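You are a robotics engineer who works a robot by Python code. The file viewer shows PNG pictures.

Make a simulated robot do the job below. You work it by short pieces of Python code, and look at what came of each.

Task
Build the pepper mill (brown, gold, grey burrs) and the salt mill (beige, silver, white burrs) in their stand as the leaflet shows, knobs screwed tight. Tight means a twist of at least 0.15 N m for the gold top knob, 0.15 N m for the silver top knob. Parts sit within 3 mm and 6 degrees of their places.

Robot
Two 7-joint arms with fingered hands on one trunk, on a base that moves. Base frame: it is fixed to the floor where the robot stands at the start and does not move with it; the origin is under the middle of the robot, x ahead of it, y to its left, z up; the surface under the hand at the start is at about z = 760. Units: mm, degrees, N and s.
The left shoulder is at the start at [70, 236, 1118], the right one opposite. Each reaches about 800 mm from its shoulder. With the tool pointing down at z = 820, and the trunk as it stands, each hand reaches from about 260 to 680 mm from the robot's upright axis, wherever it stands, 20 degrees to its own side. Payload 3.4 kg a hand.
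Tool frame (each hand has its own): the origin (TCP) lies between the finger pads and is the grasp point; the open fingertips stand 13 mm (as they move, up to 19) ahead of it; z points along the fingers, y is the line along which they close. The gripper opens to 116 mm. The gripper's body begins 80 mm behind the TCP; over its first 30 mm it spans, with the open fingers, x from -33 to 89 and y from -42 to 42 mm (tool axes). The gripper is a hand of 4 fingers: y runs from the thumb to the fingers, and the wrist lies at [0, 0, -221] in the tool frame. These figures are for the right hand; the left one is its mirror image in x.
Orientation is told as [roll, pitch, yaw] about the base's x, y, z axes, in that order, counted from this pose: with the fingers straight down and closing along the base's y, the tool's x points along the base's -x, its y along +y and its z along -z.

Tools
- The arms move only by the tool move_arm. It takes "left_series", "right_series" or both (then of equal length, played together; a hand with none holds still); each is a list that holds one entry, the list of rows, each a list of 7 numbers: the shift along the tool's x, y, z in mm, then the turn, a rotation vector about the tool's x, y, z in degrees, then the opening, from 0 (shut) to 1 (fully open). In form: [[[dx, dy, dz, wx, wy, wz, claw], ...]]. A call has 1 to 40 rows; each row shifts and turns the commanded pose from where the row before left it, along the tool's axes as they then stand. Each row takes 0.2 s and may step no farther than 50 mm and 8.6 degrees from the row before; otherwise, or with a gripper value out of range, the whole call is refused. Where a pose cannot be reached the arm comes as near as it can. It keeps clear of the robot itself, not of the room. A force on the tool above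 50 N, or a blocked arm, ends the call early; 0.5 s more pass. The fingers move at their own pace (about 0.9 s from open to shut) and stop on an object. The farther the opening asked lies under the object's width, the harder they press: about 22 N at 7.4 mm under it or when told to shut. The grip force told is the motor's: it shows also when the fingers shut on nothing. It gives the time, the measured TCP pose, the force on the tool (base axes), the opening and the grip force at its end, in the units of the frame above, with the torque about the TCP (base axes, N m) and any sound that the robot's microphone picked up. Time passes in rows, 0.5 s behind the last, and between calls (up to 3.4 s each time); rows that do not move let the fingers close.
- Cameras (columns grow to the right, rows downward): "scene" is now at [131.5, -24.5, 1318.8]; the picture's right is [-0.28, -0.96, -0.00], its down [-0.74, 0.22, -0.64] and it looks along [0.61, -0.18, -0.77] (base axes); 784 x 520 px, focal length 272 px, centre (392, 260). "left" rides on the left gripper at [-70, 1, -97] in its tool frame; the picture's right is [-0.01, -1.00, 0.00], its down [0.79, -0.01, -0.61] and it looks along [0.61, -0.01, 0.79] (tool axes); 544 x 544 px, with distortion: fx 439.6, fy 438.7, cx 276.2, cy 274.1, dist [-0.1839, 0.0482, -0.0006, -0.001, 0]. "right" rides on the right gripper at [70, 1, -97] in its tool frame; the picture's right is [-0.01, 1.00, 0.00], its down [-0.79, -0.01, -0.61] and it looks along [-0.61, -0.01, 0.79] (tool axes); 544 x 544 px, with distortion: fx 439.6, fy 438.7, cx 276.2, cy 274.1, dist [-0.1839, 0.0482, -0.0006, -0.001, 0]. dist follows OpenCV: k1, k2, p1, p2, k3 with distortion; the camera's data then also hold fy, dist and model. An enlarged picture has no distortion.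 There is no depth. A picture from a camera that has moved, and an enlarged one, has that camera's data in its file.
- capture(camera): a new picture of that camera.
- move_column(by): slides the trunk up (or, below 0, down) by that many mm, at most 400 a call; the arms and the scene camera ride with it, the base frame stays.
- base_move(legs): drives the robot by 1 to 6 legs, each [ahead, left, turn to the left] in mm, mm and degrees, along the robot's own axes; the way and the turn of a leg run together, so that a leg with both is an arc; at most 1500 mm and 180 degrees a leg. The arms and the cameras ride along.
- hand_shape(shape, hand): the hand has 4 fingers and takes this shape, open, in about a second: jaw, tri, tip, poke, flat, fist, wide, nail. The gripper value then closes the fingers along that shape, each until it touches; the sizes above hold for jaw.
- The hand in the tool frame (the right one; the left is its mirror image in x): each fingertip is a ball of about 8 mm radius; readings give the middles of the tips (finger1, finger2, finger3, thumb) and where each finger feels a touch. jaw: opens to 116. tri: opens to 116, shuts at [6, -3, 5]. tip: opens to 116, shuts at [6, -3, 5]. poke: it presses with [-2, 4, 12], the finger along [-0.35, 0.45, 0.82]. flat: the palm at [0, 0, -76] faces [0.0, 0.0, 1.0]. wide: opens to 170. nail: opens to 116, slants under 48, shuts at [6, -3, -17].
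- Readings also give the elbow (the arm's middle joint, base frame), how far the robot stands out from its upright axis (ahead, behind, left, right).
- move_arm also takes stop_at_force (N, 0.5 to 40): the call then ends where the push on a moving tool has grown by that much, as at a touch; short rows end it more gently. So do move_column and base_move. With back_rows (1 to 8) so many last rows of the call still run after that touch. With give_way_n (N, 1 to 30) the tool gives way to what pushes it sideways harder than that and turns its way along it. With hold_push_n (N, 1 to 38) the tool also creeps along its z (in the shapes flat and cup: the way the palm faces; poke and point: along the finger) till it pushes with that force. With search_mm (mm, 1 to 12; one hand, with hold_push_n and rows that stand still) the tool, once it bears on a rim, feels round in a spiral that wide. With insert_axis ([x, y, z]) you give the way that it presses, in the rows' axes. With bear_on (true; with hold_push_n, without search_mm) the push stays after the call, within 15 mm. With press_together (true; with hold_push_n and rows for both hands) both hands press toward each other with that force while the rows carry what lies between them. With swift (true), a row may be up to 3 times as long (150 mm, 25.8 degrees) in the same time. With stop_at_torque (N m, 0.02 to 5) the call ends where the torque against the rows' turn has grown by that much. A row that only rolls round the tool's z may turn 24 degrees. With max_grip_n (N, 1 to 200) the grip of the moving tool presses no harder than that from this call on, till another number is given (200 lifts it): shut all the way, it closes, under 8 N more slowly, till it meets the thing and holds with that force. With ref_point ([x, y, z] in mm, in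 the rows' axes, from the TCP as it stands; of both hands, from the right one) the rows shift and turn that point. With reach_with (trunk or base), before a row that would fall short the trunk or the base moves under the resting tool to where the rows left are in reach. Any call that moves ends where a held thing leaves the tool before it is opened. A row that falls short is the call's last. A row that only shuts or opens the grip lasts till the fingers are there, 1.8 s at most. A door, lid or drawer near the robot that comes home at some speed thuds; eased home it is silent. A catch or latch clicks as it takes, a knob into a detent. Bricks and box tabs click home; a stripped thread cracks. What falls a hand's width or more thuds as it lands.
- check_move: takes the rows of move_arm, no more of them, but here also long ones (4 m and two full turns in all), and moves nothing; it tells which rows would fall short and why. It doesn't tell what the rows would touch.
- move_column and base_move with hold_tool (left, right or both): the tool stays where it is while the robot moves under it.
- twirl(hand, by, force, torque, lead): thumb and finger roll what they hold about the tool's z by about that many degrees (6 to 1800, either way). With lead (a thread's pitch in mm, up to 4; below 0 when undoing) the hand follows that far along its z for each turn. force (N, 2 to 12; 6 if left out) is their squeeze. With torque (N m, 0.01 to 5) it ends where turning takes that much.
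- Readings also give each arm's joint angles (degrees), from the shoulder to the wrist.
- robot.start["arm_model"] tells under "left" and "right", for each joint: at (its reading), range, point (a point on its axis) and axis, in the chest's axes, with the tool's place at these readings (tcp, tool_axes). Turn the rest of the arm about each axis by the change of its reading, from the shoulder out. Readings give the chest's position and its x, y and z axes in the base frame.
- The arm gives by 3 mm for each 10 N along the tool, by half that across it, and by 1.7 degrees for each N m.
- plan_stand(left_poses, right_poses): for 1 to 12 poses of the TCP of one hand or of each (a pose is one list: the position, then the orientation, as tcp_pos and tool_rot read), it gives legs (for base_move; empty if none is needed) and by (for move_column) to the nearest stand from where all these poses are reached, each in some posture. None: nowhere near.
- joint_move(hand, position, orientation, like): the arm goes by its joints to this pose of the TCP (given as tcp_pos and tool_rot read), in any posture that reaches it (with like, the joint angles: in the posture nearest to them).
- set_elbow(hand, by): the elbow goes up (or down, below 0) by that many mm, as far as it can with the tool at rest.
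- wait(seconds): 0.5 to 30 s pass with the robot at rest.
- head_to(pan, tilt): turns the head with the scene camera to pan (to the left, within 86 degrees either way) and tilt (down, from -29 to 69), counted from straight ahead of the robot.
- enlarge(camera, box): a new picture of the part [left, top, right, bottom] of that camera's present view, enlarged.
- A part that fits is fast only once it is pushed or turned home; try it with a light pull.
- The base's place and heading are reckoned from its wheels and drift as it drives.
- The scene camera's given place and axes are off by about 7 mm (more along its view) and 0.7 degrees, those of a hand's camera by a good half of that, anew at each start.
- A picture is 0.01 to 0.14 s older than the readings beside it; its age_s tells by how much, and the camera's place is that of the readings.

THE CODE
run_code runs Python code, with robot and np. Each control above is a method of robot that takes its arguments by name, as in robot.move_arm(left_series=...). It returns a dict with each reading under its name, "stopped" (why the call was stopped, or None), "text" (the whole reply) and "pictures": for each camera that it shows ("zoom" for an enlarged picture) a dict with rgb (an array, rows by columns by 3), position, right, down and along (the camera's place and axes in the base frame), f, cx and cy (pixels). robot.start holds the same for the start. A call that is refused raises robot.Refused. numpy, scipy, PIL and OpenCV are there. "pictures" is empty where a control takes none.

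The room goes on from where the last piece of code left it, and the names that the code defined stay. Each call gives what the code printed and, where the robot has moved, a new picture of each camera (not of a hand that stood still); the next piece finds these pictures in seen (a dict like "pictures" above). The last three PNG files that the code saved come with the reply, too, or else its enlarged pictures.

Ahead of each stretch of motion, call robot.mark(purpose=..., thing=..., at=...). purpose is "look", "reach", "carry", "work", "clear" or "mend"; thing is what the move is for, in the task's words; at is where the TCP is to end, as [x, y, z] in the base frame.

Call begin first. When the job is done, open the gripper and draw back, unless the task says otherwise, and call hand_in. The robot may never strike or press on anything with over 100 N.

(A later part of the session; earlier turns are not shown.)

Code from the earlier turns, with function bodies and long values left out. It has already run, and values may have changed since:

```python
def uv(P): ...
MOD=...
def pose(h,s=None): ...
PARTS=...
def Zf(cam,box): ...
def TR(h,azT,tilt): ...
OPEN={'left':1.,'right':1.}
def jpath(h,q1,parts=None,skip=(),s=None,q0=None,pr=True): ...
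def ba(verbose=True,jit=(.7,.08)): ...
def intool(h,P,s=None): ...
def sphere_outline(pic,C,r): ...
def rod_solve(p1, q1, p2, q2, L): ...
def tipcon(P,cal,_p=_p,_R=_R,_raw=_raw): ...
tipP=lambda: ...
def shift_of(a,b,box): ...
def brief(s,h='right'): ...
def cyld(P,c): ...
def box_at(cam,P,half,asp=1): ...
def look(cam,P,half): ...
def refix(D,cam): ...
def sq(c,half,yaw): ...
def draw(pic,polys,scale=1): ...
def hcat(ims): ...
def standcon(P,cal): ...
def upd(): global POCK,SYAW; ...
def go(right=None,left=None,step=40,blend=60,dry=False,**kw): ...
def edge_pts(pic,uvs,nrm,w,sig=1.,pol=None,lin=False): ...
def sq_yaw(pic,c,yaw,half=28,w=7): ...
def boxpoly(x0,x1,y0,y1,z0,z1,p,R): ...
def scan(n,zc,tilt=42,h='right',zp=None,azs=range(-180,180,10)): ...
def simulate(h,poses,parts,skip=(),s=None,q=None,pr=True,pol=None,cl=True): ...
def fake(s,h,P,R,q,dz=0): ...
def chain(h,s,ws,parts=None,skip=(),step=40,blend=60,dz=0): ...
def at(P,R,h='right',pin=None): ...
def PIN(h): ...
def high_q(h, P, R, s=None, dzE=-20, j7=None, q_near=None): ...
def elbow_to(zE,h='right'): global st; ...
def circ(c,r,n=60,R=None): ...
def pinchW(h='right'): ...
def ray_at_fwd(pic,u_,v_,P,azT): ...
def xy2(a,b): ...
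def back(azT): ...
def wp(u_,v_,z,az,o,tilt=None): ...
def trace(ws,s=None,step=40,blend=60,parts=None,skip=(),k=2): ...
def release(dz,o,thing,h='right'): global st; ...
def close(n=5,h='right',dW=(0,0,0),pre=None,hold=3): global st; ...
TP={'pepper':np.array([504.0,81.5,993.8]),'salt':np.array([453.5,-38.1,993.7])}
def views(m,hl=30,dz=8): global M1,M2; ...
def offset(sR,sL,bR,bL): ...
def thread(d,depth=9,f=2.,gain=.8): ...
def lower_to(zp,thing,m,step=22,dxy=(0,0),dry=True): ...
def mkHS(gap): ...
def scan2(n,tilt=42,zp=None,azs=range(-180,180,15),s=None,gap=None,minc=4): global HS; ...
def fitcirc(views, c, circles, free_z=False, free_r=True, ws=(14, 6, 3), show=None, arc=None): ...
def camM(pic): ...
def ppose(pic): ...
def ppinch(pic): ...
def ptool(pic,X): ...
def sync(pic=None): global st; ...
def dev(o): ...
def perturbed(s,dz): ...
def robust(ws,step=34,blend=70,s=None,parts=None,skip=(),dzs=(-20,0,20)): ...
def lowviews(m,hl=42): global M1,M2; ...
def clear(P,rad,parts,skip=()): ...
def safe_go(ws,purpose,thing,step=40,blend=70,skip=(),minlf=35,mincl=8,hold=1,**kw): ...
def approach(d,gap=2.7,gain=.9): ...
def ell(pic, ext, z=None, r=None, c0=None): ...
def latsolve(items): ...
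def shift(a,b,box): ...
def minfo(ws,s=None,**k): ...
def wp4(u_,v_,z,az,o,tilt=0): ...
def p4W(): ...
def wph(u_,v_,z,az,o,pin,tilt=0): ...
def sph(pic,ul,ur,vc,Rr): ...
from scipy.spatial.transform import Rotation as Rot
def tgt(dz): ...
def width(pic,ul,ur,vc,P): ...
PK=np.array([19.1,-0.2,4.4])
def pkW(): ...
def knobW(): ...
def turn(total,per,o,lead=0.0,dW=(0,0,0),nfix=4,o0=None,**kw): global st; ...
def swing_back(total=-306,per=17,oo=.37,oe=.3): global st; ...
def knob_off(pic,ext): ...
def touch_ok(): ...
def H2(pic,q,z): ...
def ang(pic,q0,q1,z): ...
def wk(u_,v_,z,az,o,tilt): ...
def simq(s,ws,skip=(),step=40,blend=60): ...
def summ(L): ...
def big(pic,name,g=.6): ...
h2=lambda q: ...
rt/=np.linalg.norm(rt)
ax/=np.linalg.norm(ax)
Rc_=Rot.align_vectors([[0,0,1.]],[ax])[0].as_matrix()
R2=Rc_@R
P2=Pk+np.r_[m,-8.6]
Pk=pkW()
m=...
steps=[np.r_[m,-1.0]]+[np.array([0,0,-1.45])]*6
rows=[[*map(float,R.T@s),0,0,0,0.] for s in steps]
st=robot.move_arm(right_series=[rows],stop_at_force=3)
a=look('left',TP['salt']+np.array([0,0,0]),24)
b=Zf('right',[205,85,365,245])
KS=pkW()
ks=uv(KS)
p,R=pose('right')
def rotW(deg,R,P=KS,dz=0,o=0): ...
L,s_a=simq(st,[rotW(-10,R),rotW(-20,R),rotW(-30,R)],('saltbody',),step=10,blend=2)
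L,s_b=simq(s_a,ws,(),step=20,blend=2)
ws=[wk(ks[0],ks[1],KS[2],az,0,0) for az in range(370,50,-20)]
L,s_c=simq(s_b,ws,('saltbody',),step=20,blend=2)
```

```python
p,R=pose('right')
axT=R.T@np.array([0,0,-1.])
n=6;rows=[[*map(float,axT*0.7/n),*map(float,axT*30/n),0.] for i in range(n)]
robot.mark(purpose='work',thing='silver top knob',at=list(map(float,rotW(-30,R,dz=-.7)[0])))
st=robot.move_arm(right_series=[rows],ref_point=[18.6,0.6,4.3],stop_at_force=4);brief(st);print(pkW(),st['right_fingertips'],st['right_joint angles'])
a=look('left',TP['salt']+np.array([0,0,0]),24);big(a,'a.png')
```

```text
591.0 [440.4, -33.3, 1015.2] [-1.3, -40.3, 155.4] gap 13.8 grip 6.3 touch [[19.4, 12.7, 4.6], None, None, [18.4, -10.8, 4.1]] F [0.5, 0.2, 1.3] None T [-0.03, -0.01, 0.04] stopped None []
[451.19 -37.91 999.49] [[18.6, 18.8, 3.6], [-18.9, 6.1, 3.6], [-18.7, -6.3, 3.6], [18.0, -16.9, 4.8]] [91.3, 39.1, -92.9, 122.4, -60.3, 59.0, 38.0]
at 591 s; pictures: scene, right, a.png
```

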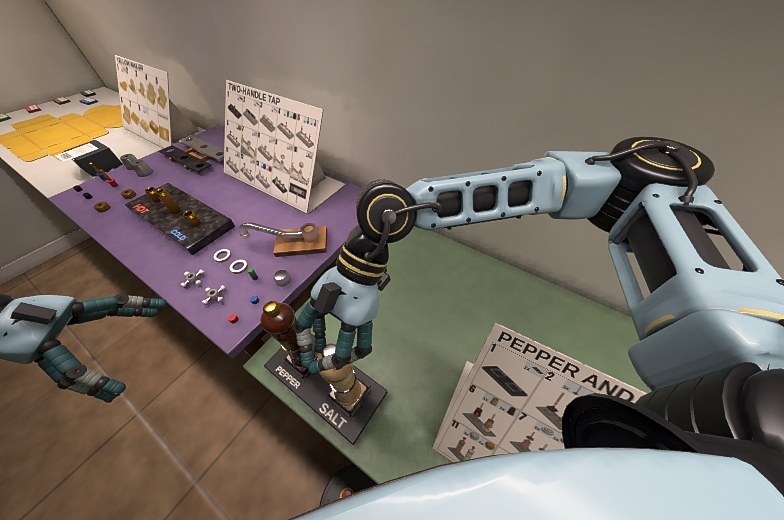

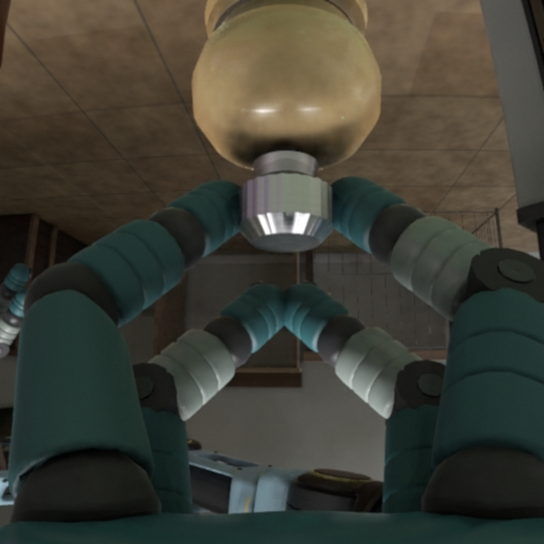

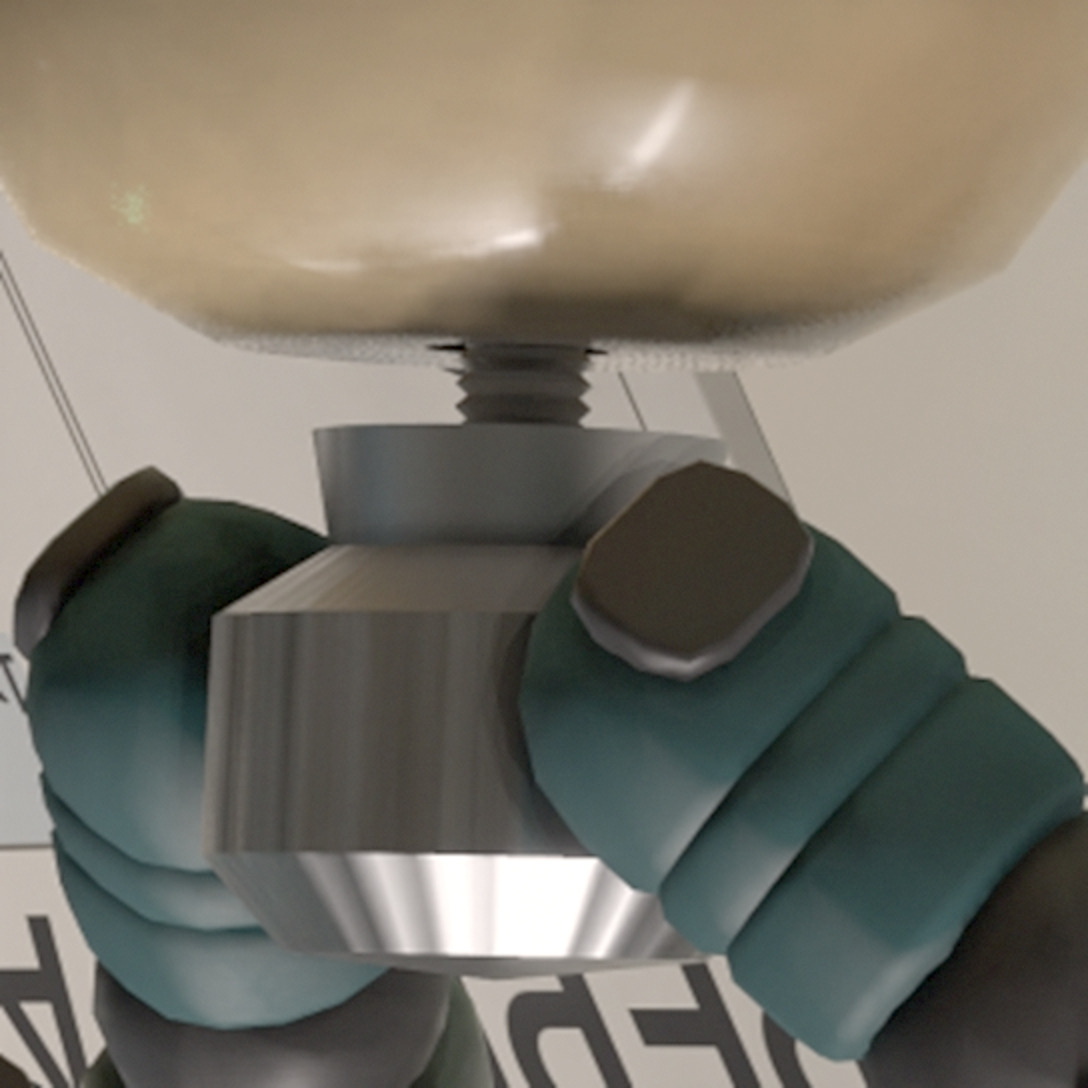

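```python
p,R=pose('right')
PKn=np.array([18.7,0.2,4.3])
Rs=[];az0=175.7
tl=[37,32,26,20,14,9,5,2,0]
azs=list(az0+np.cumsum([3,5,6,7,8,10,12,14,16]));
rem=385-azs[-1];w=np.array([1,1,1,1,1,1,1,.7,.35]);azs+=list(azs[-1]+np.cumsum(w/w.sum()*rem));tl+=[0]*len(w)
rows=[[0,0,0,0,0,0,.37]];Rp=R;Pt=np.array([452.3,-38.0,999.8]);dP=Pt-(p+R@PKn)
for i,(az,t) in enumerate(zip(azs,tl)):
    Rn=TR('right',az,t);rv=np.degrees(Rot.from_matrix(Rp.T@Rn).as_rotvec());d=Rp.T@dP/6 if i<6 else np.zeros(3)
    rows.append([*map(float,d),*map(float,rv),.37 if i<len(azs)-2 else .3]);Rp=Rn
rows.append([0,0,0,0,0,0,.3])
print(np.round([np.linalg.norm(r[3:6]) for r in rows],1),dP)
robot.mark(purpose='reach',thing='silver top knob',at=list(map(float,Pt-Rp@PKn)))
st=robot.move_arm(right_series=[rows],ref_point=list(map(float,PKn)),swift=True);OPEN['right']=.3
brief(st);print(knobW(),st['right_joint angles'])
b=Zf('right',[190,100,380,290])
a=look('left',TP['salt']+np.array([0,0,4]),36)
```

```text
[ 0.   5.1  7.1  8.5  9.2 10.  11.2 12.6 14.3 16.1 15.9 15.9 15.9 15.9 15.9 15.9 15.9 11.2  5.6  0. ] [ 1.51  0.17 -0.02]
596.4 [471.6, -36.4, 1003.7] [-0.1, -0.1, 4.6] gap 33.4 grip 0.0 touch None F [0.1, 0.7, 0.0] None T [-0.01, 0.01, 0.01] stopped None []
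[452.95 -37.71 999.37] [97.6, 17.7, -90.0, 118.7, -82.7, 88.7, -145.0]
at 596 s; pictures: scene, right, 1035_zoom.png, 1037_zoom.png
```

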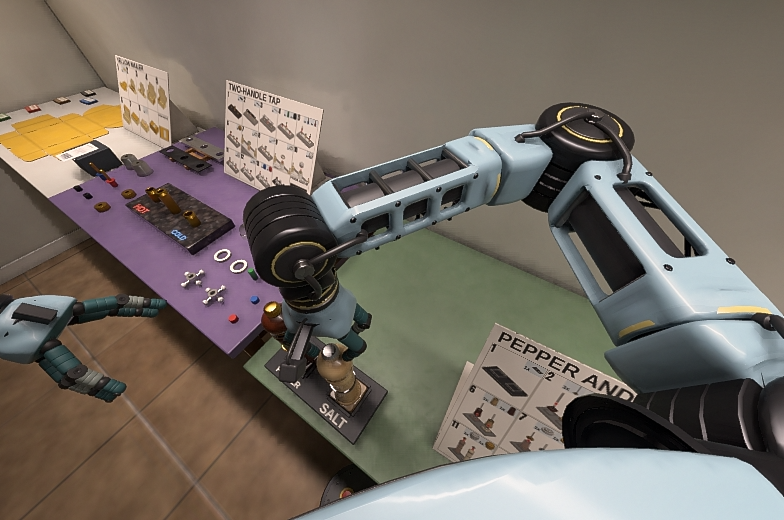

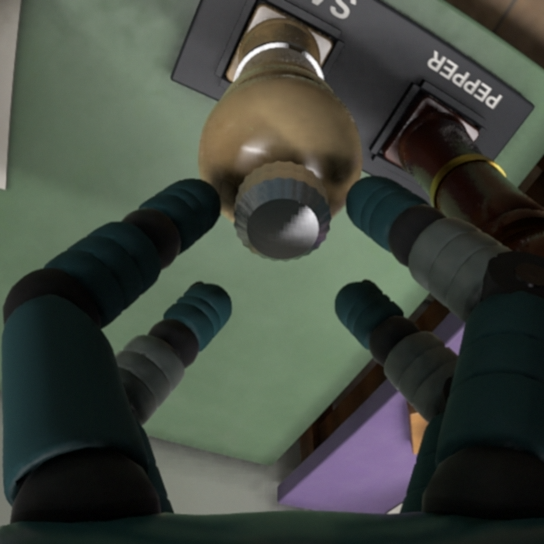

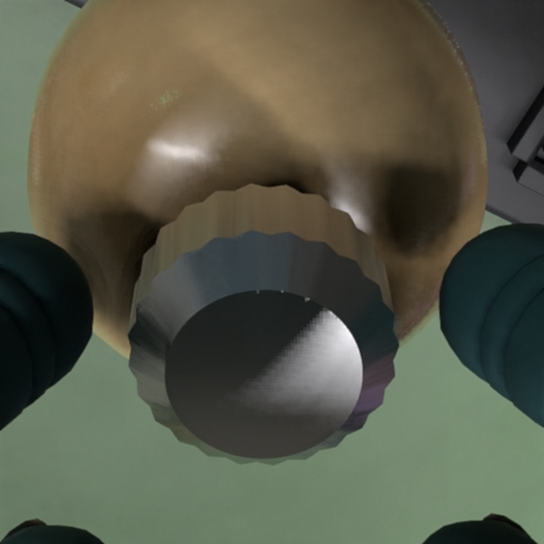

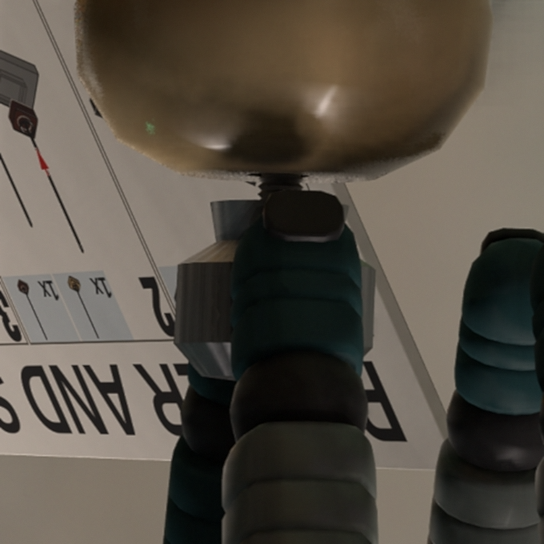

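```python
k=knob_off(b,(165,363.5,290,459))
p,R=pose('right')
for z in (1009,1010,1011): 
    c,_=ell(b,(165,363.5,290,459),z=z,r=9.0,c0=knobW());print(np.round(R.T@(c-p),2))
```

```text
centre [ 452.9  -38.6 1010.7] uv [  88.8 -246.1 1010.7] r 9.0 res [ 0.1 -0.1 -0.1  0.1]
knob top in tool [18.76 -0.74 -7.  ]
centre [ 453.9  -38.5 1009. ] uv [  89.7 -245.7 1009. ] r 9.0 res [ 1.8 -1.8  1.1 -1.6]
[17.76 -0.73 -5.33]
centre [ 453.3  -38.6 1010. ] uv [  89.2 -245.9 1010. ] r 9.0 res [ 0.8 -0.8  0.4 -0.6]
[18.36 -0.74 -6.33]
centre [ 452.7  -38.7 1011. ] uv [  88.7 -246.2 1011. ] r 9.0 res [-0.2  0.2 -0.4  0.5]
[18.96 -0.75 -7.33]
at 596 s; pictures: none, as the robot has not moved
```

```python
p,R=pose('right')
dW=R@np.array([-.5,-.6,-1.2])
robot.mark(purpose='work',thing='silver top knob',at=list(map(float,p+dW)))
close(9,dW=dW,hold=3)
print(touch_ok(),knobW())
if touch_ok():
    t=st['right_touch'];ft=st['right_fingertips']
    PKn=np.array([18.6,(ft[0][1]+ft[3][1])/2*.7,4.3]);print(PKn)
    KS0=knobW()
    turn(315,8.4,0,lead=1.0,stop_at_torque=0.1)
    brief(st);print(st['right_fingertips'],st['right_joint angles'],knobW()-KS0)
b=Zf('right',[190,100,380,290])
a=look('left',TP['salt']+np.array([0,0,4]),36)
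```

```text
597.8 [471.9, -38.3, 1003.3] [-0.1, -0.1, 4.6] gap 13.1 grip 1.3 touch [[17.2, 13.1, 4.7], None, None, [18.6, -11.8, 4.9]] F [-0.3, -0.1, 0.0] [-0.18, -0.04, 0.08] T [-0.01, 0.01, 0.02] stopped None []
[[18.1, 21.0, 5.3], [-18.9, 7.8, 5.0], [-18.9, -9.3, 4.9], [18.0, -19.3, 4.6]]
True [453.25 -39.61 998.97]
[18.6   0.59  4.3 ]
606.1 [468.4, -24.0, 1003.4] [0.1, 0.0, 49.4] gap 12.4 grip 9.5 touch [[17.5, 13.1, 3.4], None, None, [19.0, -11.3, 4.2]] F [0.4, 0.1, 0.5] None T [0.01, -0.02, 0.02] stopped None []
[[18.9, 18.9, 3.7], [-19.1, 5.6, 4.0], [-18.6, -5.9, 3.7], [19.4, -16.4, 4.5]] [121.6, 11.4, -108.0, 116.1, -65.4, 67.9, 164.2] [2.52 1.48 0.13]
at 606 s; pictures: scene, right, 1041_zoom.png, 1043_zoom.png
```

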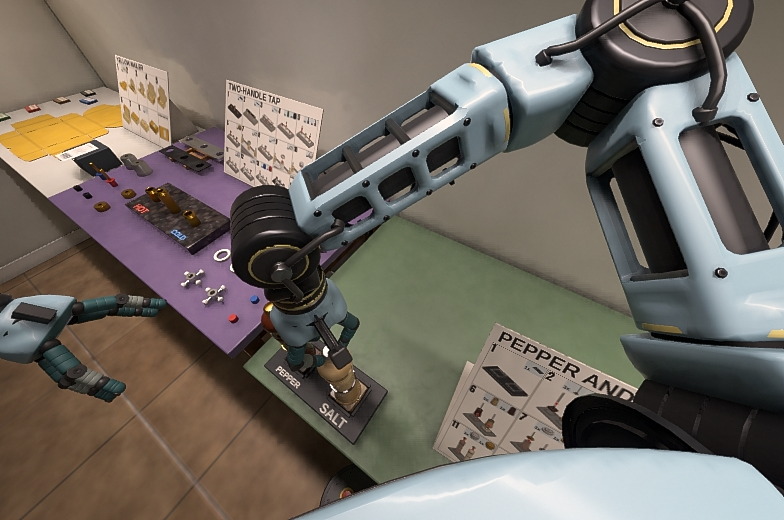

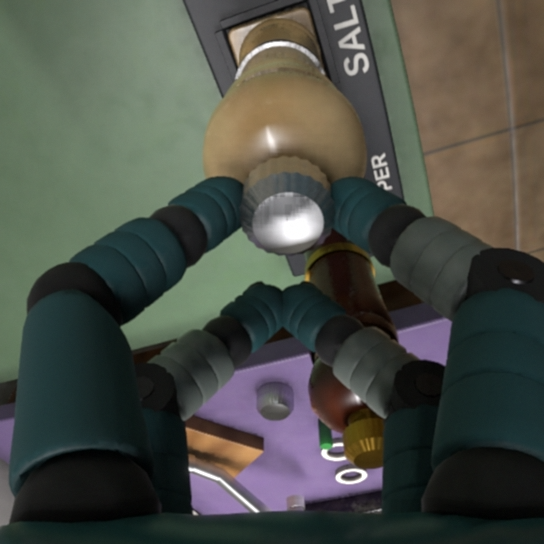

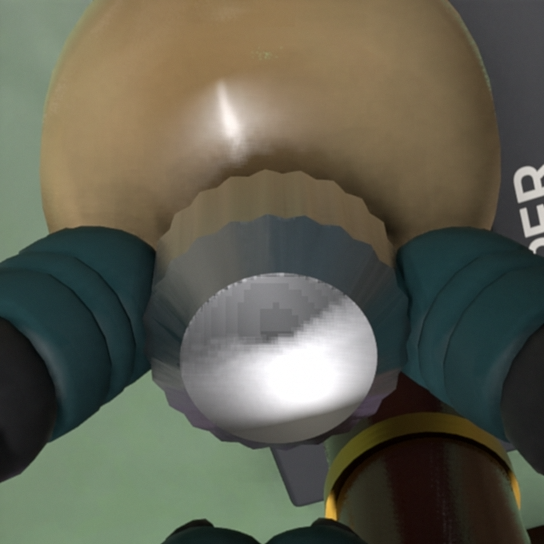

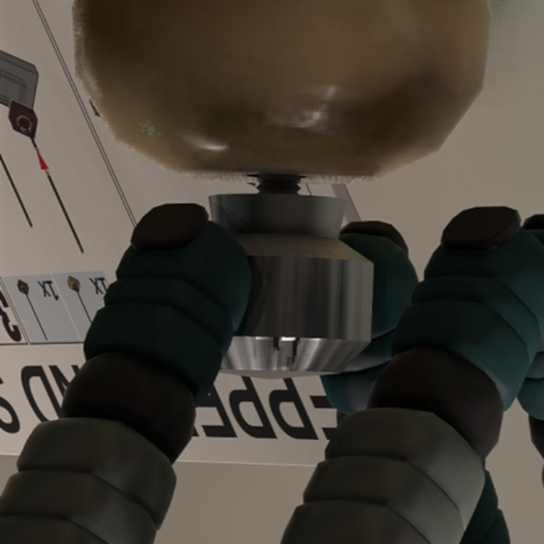

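```python
def stroke(back_=-315,fw=315,dWc=(0,0,0),tq=.1):
    robot.mark(purpose='work',thing='silver top knob',at=list(map(float,pose('right')[0])))
    swing_back(back_);OPEN['right']=.3
    print('back',st['right_joint angles'],np.round(knobW()-KS0,1))
    global bb
    bb=Zf('right',[190,100,380,290])
    close(9,dW=dWc,hold=3)
    if not touch_ok(): print('touch not ok');return False
    turn(fw,8.4,0,lead=1.0,stop_at_torque=tq)
    brief(st);print(st['right_fingertips'],st['right_joint angles'],np.round(knobW()-KS0,1))
    return st['stopped'] is None and touch_ok()
ok=stroke()
b=Zf('right',[190,100,380,290])
a=look('left',TP['salt']+np.array([0,0,4]),36)
```

```text
back [97.0, 18.0, -89.7, 118.8, -82.9, 88.9, -145.4] [0.1 0.2 0.5]
613.9 [472.0, -37.9, 1003.2] [-0.1, 0.1, 4.8] gap 12.6 grip 9.2 touch [[17.8, 12.3, 4.8], None, None, [18.0, -11.8, 4.8]] F [0.4, 0.4, -0.6] [0.01, 0.38, 0.08] T [0.01, 0.0, -0.01] stopped None []
[[19.0, 18.6, 5.6], [-19.6, 7.1, 3.9], [-18.8, -3.6, 4.0], [19.3, -17.2, 3.6]]
622.1 [465.3, -24.5, 1003.2] [0.1, 0.2, 49.5] gap 12.0 grip 8.6 touch [[18.5, 11.6, 5.2], None, None, [17.8, -11.4, 4.0]] F [0.0, -0.7, -0.4] None T [0.03, -0.02, 0.05] stopped None []
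[[19.0, 18.6, 5.6], [-19.6, 7.1, 3.9], [-18.8, -3.6, 4.0], [19.3, -17.2, 3.6]] [121.5, 11.2, -108.2, 116.1, -65.3, 67.7, 164.2] [-0.6  0.9 -0. ]
at 622 s; pictures: scene, 1046_zoom.png, 1049_zoom.png, 1051_zoom.png
```

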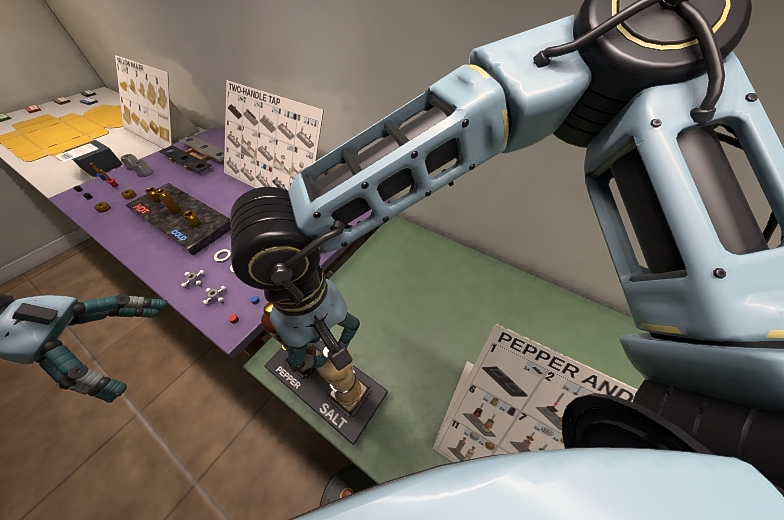

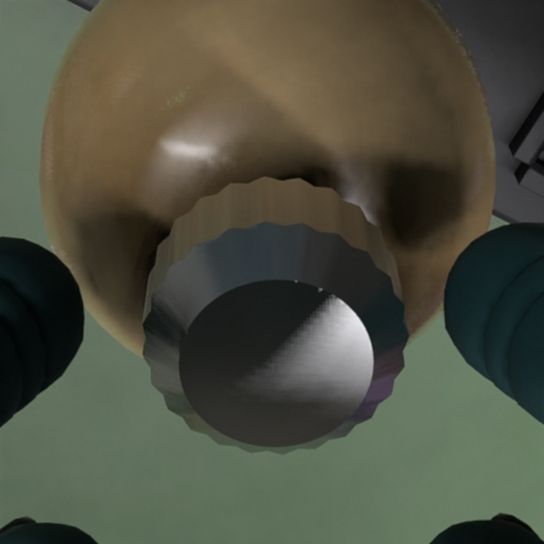

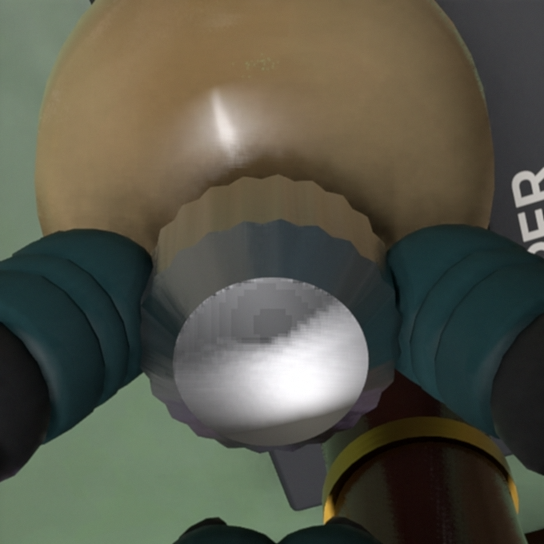

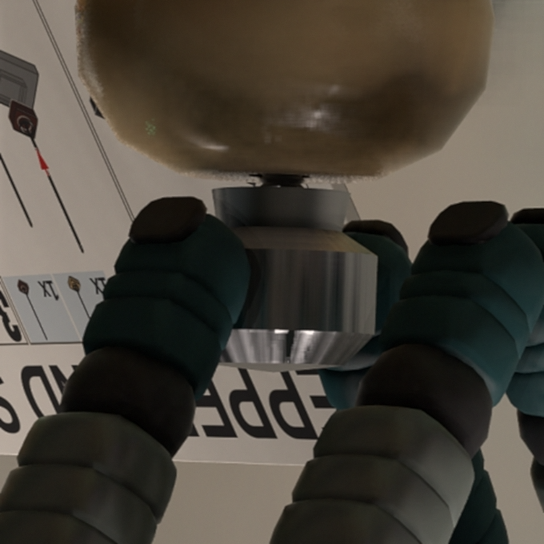

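```python
ok=stroke(tq=.08)
b=Zf('right',[190,100,380,290])
a=look('left',TP['salt']+np.array([0,0,4]),36)
```

```text
back [96.9, 18.1, -89.4, 119.0, -83.0, 89.2, -144.9] [0.8 1.4 1. ]
629.8 [472.7, -36.8, 1004.1] [0.0, -0.1, 4.5] gap 16.3 grip 8.6 touch [[17.8, 13.4, 3.6], None, None, [18.8, -11.4, 4.0]] F [-0.4, 0.2, -0.4] [-0.09, 0.27, 0.02] T [-0.02, 0.01, 0.0] stopped None []
[[18.7, 17.7, 4.3], [-18.9, 6.2, 2.8], [-19.0, -5.5, 2.7], [19.2, -18.0, 3.9]]
638.1 [466.4, -23.9, 1004.8] [0.1, 0.1, 49.8] gap 13.3 grip 5.3 touch [[16.4, 12.3, 4.8], None, None, [18.1, -12.3, 4.3]] F [0.0, -0.1, 0.2] None T [0.04, -0.01, 0.02] stopped None []
[[19.4, 17.6, 4.7], [-19.5, 5.7, 4.4], [-18.7, -5.9, 4.2], [19.2, -18.0, 3.9]] [120.6, 11.7, -107.3, 116.2, -66.1, 68.7, 164.3] [0.6 1.5 1.6]
at 638 s; pictures: scene, 1054_zoom.png, 1057_zoom.png, 1059_zoom.png
```

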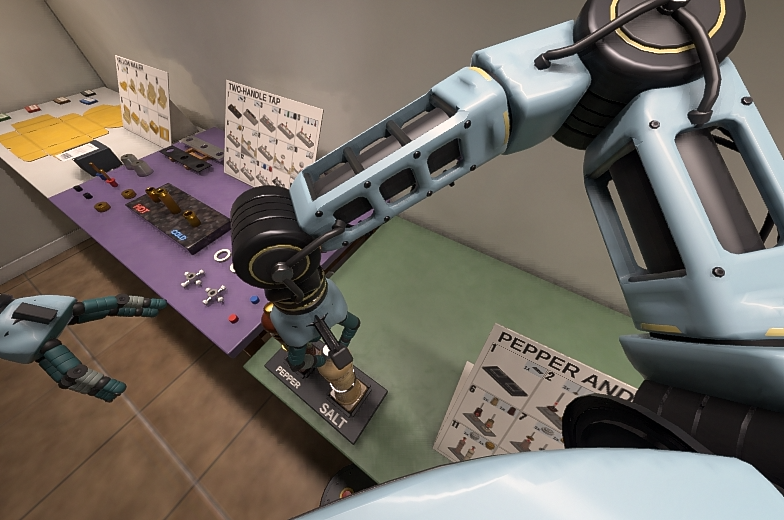

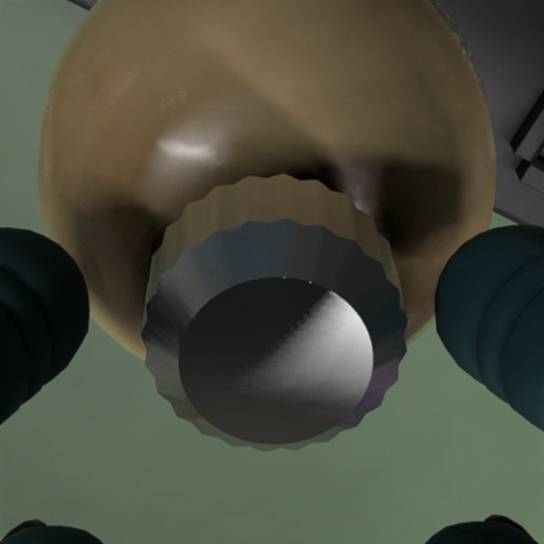

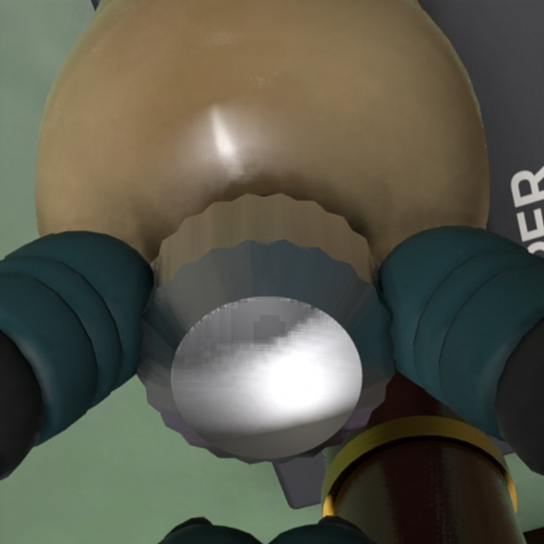

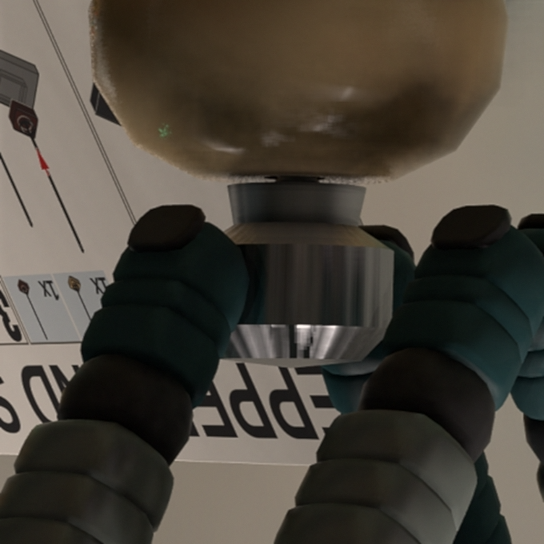

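```python
robot.mark(purpose='work',thing='silver top knob',at=list(map(float,pose('right')[0])))
print('previous grip:');c,_=ell(bb,(178,373,277,444),r=9.0,c0=knobW()+[0,0,9])
swing_back(-315);OPEN['right']=.3
brief(st);print('back',st['right_joint angles'],np.round(knobW()-KS0,1),st['right_fingertips'])
b=Zf('right',[190,100,380,290])
a=look('left',TP['salt']+np.array([0,0,4]),36)
```

```text
previous grip:
centre [ 451.6  -39.8 1009. ] uv [  88.  -247.7 1009. ] r 9.0 res [ 0.2 -0.2 -0.2  0.3]
643.9 [473.2, -36.9, 1005.5] [0.0, -0.1, 4.7] gap 34.3 grip 0.0 touch None F [0.4, 0.0, -0.4] None T [0.01, 0.02, -0.03] stopped None []
back [96.5, 18.0, -89.3, 118.8, -83.5, 89.5, -145.0] [1.3 1.4 2.2] [[19.1, 25.8, 4.9], [-18.3, 25.2, 5.3], [-19.5, -25.3, 3.7], [18.9, -25.6, 4.7]]
at 644 s; pictures: scene, right, 1062_zoom.png, 1064_zoom.png
```

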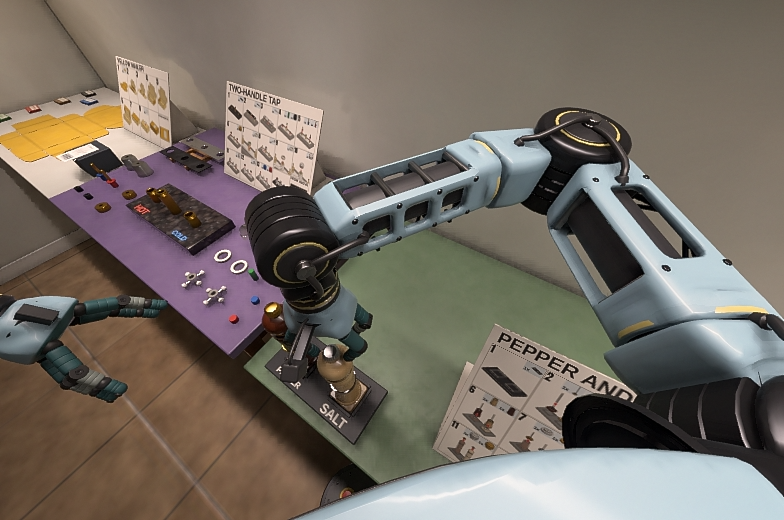

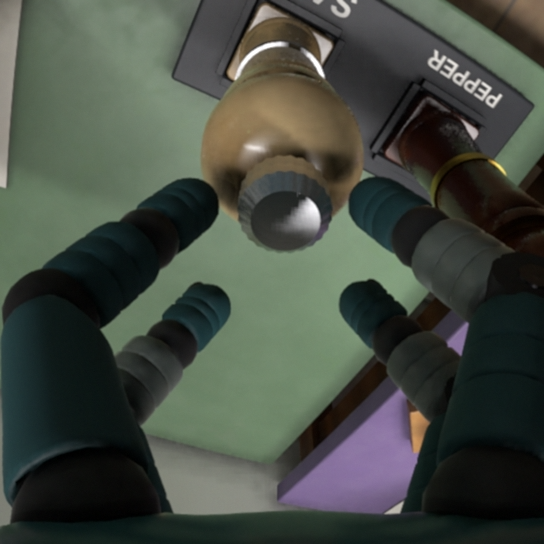

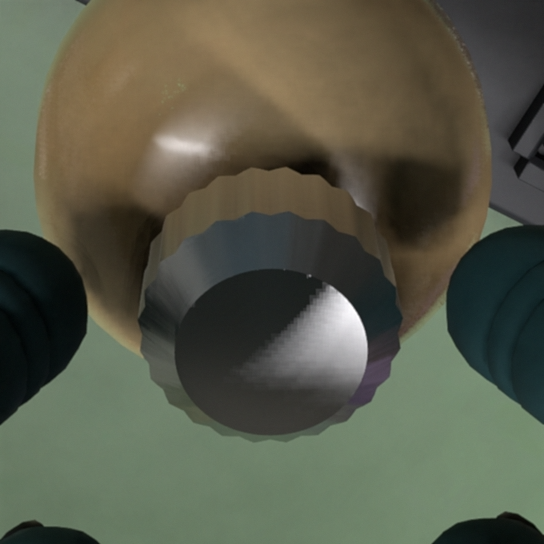

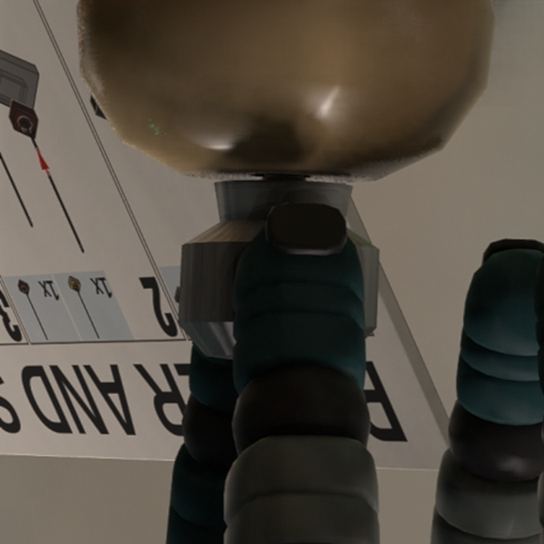

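```python
k=knob_off(b,(174.5,368,268,435))
p,R=pose('right')
for z in (1007.7,1008.5): 
    c,_=ell(b,(174.5,368,268,435),z=z,r=9.0,c0=knobW());print(np.round(R.T@(c-p),2))
```

```text
centre [ 452.6  -38.8 1006.9] uv [  88.6 -246.4 1006.9] r 9.0 res [ 0.1 -0.1 -0.1  0.1]
knob top in tool [20.68 -0.24 -1.48]
centre [ 452.2  -38.9 1007.7] uv [  88.2 -246.6 1007.7] r 9.0 res [-0.7  0.7 -0.6  0.9]
[21.12 -0.25 -2.24]
centre [ 451.7  -38.9 1008.5] uv [  87.8 -246.8 1008.5] r 9.0 res [-1.5  1.5 -1.2  1.7]
[21.57 -0.26 -3.04]
at 644 s; pictures: none, as the robot has not moved
```

```python
p,R=pose('right')
print('cam in tool',R.T@(np.array(b['raw']['position'])-p), R.T@np.array(b['raw']['along']))
def knob_tool(pic,ext,r=9.0):
    # knob top in the tool frame, from the camera mount alone
    raw=pic['raw'];o=np.array(raw['position']);p,R=pose('right')
    p2=o-R@np.array([70,1,-97.])
    c,_=ell(pic,ext,r=r,c0=knobW()+[0,0,9]);k=R.T@(c-p2);print('knob top in tool',np.round(k,2),'pose diff',np.round(p2-p,2));return k
k=knob_tool(b,(174.5,368,268,435))
for nm,e in (('gold before 22N close',(166,361.5,253,424)),('gold 22N',(160,355.5,253,423.5)),('silver 1st',(165,363.5,290,459)),('silver 2nd',(179,374,280,447)),('silver 3rd',(178,373,277,444)),('silver 3rd end',(171,362,296,460))):
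    print(nm);knob_tool(b,e)
```

```text
cam in tool [ 71.73   0.59 -95.83] [-0.61 -0.01  0.79]
centre [ 452.6  -38.8 1006.9] uv [  88.6 -246.4 1006.9] r 9.0 res [ 0.1 -0.1 -0.1  0.1]
knob top in tool [18.96  0.17 -2.66] pose diff [-1.68 -0.55 -1.18]
gold before 22N close
centre [ 451.   -39.7 1007.5] uv [  87.4 -247.7 1007.5] r 9.0 res [-0.2  0.2  0.2 -0.2]
knob top in tool [20.64 -0.53 -3.17] pose diff [-1.68 -0.55 -1.18]
gold 22N
centre [ 451.1  -40.2 1007.3] uv [  87.6 -248.2 1007.3] r 9.0 res [-0.  0.  0. -0.]
knob top in tool [20.6  -1.08 -3.03] pose diff [-1.68 -0.55 -1.18]
silver 1st
centre [ 452.8  -39.5 1010.7] uv [  89.1 -246.9 1010.7] r 9.0 res [ 0.1 -0.1 -0.1  0.1]
knob top in tool [18.76 -0.52 -6.4 ] pose diff [-1.68 -0.55 -1.18]
silver 2nd
centre [ 453.   -38.3 1008.3] uv [  88.8 -245.8 1008.3] r 9.0 res [ 0.1 -0.1 -0.1  0.1]
knob top in tool [18.5   0.63 -4.05] pose diff [-1.68 -0.55 -1.18]
silver 3rd
centre [ 452.9  -38.4 1008.1] uv [  88.7 -245.9 1008.1] r 9.0 res [ 0.2 -0.2 -0.2  0.2]
knob top in tool [18.67  0.55 -3.81] pose diff [-1.68 -0.55 -1.18]
silver 3rd end
centre [ 455.1  -39.1 1007.6] uv [  91.  -245.8 1007.6] r 9.0 res [-0.3  0.3  0.4 -0.4]
knob top in tool [16.5  -0.28 -3.33] pose diff [-1.68 -0.55 -1.18]
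at 644 s; pictures: none, as the robot has not moved
```

```python
p,R=pose('right')
dW=R@np.array([-1.6,0,2.0])
robot.mark(purpose='work',thing='silver top knob',at=list(map(float,p+dW)))
close(16,dW=dW,pre=.26,hold=4)
b0=Zf('right',[190,100,380,290])
if touch_ok() and st['right_grasp_force']>8:
    PKn=np.array([18.8,0.2,4.3]);KS0=knobW()
    turn(315,8.4,0,lead=1.0,stop_at_torque=0.08)
    brief(st);print(st['right_fingertips'],st['right_joint angles'],knobW()-KS0)
b=Zf('right',[190,100,380,290])
a=look('left',TP['salt']+np.array([0,0,4]),36)
```

```text
645.9 [474.1, -37.0, 1001.7] [-0.1, 0.0, 4.6] gap 16.5 grip 1.2 touch [[17.6, 13.0, 3.8], None, None, [19.5, -11.5, 4.0]] F [-0.4, -0.6, -0.2] [-0.08, -0.03, -0.14] T [0.03, -0.02, 0.01] stopped None []
[[18.9, 19.7, 3.3], [-19.4, 5.7, 4.3], [-18.8, -6.7, 4.4], [19.5, -17.7, 3.8]]
at 646 s; pictures: scene, right, 1067_zoom.png, 1068_zoom.png, 1070_zoom.png
```

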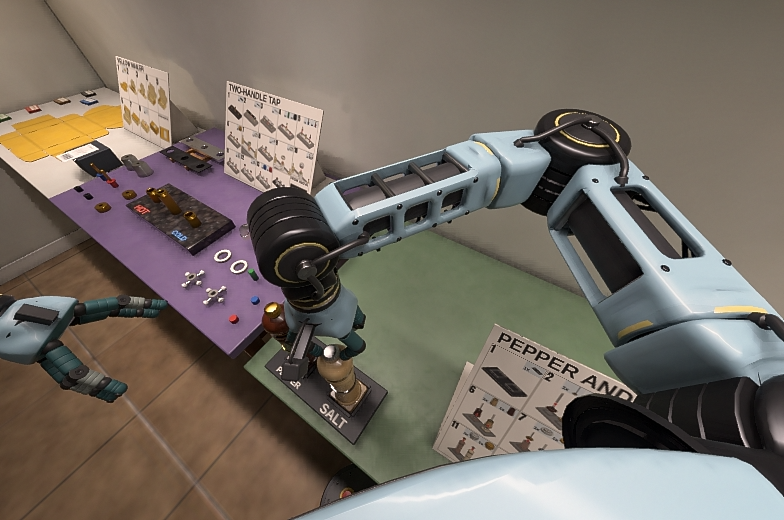

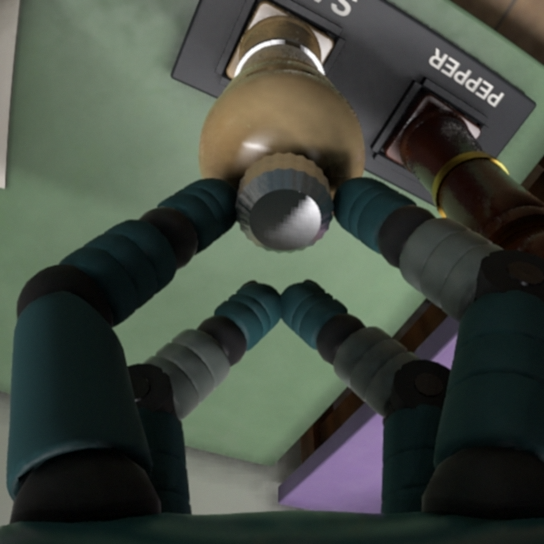

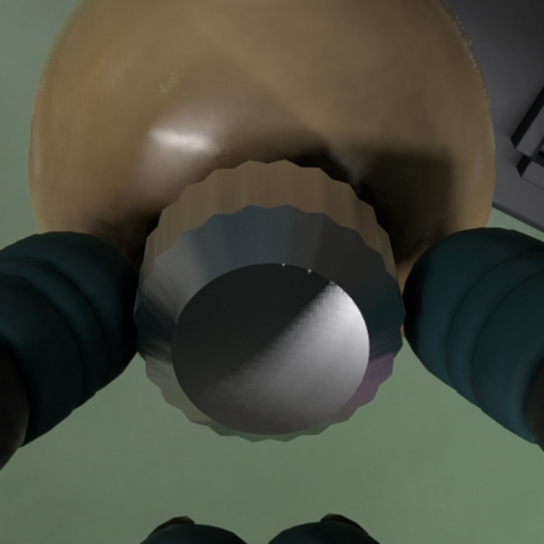

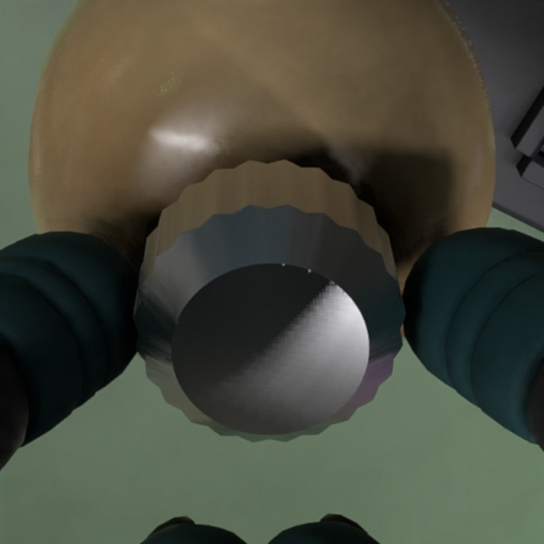

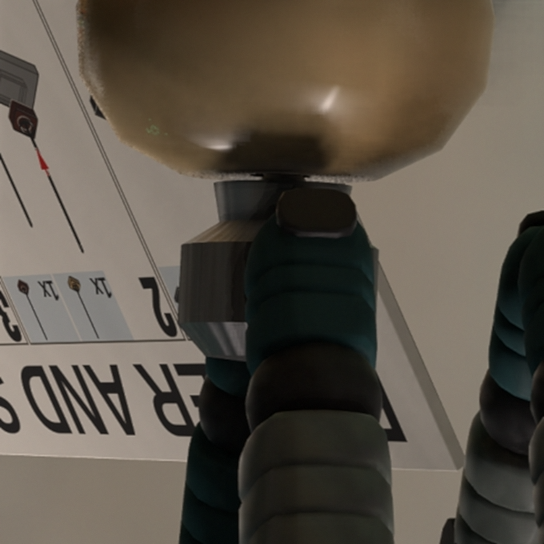

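```python
k=knob_tool(b,(171,370,263,435))
if 19.7<k[0]<21.6:
    PKn=np.array([18.9,0.2,4.3]);KS0=knobW()
    robot.mark(purpose='work',thing='silver top knob',at=list(map(float,pose('right')[0])))
    turn(315,8.4,0,lead=1.0,stop_at_torque=0.08,max_grip_n=16)
    brief(st);print(st['right_fingertips'],st['right_joint angles'],knobW()-KS0)
    b=Zf('right',[190,100,380,290])
    a=look('left',TP['salt']+np.array([0,0,4]),36)
    c=look('left',[453.5,-38.5,793],50)
```

```text
centre [ 452.9  -39.3 1007.2] uv [  89.  -246.8 1007.2] r 9.0 res [ 0.2 -0.2 -0.2  0.2]
knob top in tool [20.81  0.19 -5.08] pose diff [-0.43 -0.85  0.4 ]
654.2 [468.9, -24.1, 1002.2] [0.1, -0.1, 49.9] gap 13.0 grip 7.3 touch [[19.6, 12.1, 4.2], None, None, [20.1, -10.8, 3.4]] F [-0.2, 0.4, -0.7] None T [0.01, -0.02, 0.06] stopped None []
[[19.3, 18.1, 4.2], [-19.4, 5.7, 4.3], [-18.8, -5.8, 3.9], [17.2, -17.7, 4.5]] [119.3, 12.0, -107.1, 116.2, -67.5, 69.0, 164.7] [ 1.33 -0.09  0.47]
at 654 s; pictures: scene, right, 1073_zoom.png, 1075_zoom.png, 1077_zoom.png
```

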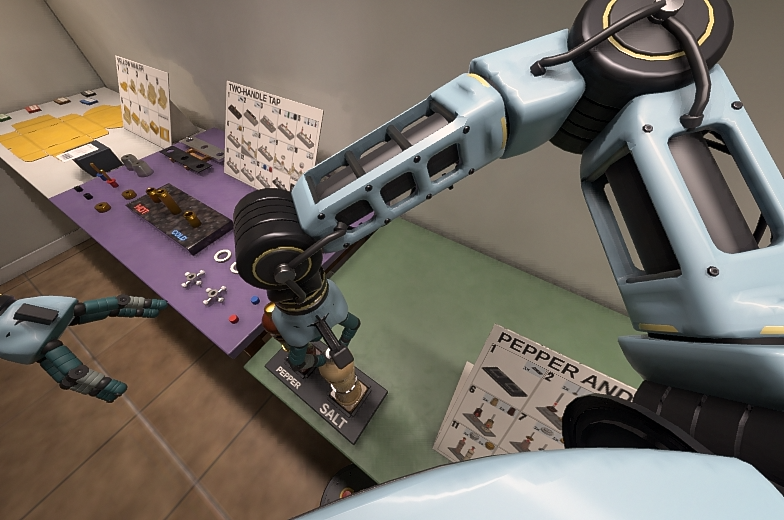

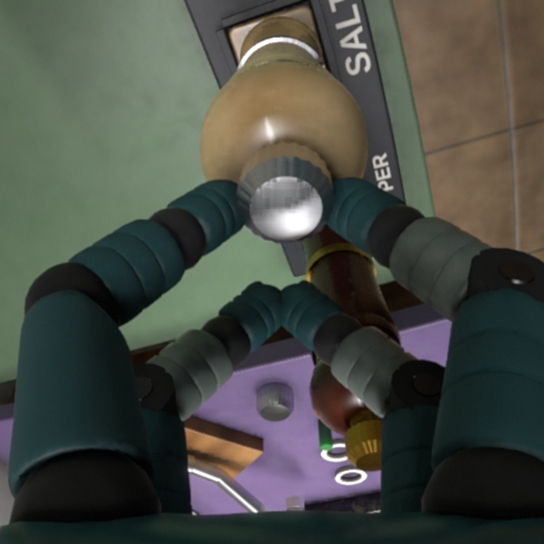

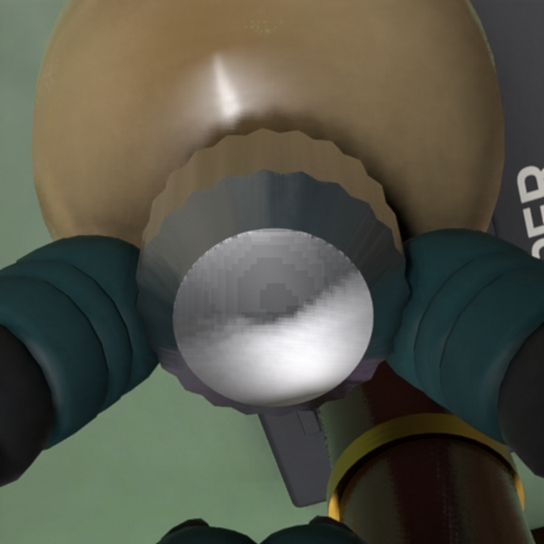

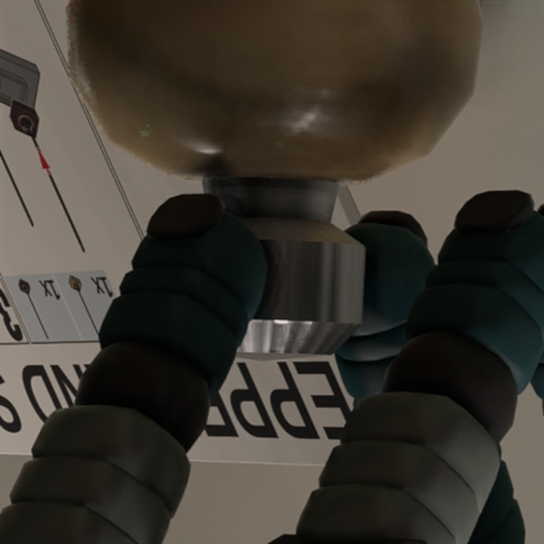

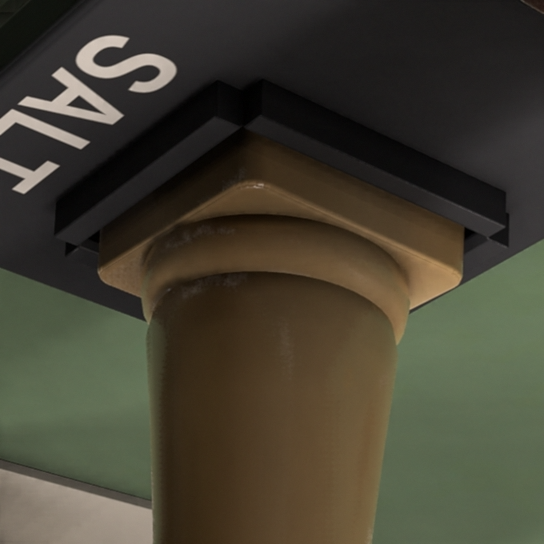

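```python
k=knob_tool(b,(173,373,228,405))
robot.mark(purpose='work',thing='silver top knob',at=list(map(float,pose('right')[0])))
swing_back(-315);OPEN['right']=.3
brief(st);print('back',st['right_joint angles'],np.round(knobW()-KS0,1),st['right_fingertips'])
b=Zf('right',[190,100,380,290])
a=look('left',TP['salt']+np.array([0,0,4]),36)
```

```text
centre [ 451.7  -42.3 1007.1] uv [  88.9 -250.  1007.1] r 9.0 res [-0.1  0.1  0.1 -0.1]
knob top in tool [23.59  0.63 -3.98] pose diff [-1.57 -0.56  0.92]
659.9 [473.8, -36.4, 1000.6] [-0.2, 0.1, 4.9] gap 34.0 grip 0.2 touch None F [1.0, -0.6, 0.4] None T [0.02, 0.0, 0.03] stopped None []
back [95.7, 18.0, -89.2, 118.6, -84.1, 89.8, -145.5] [-0.3  0.5 -1.1] [[18.7, 24.3, 4.0], [-18.4, 24.9, 4.9], [-19.3, -24.8, 5.7], [17.7, -26.4, 4.1]]
at 660 s; pictures: scene, right, 1080_zoom.png, 1082_zoom.png
```

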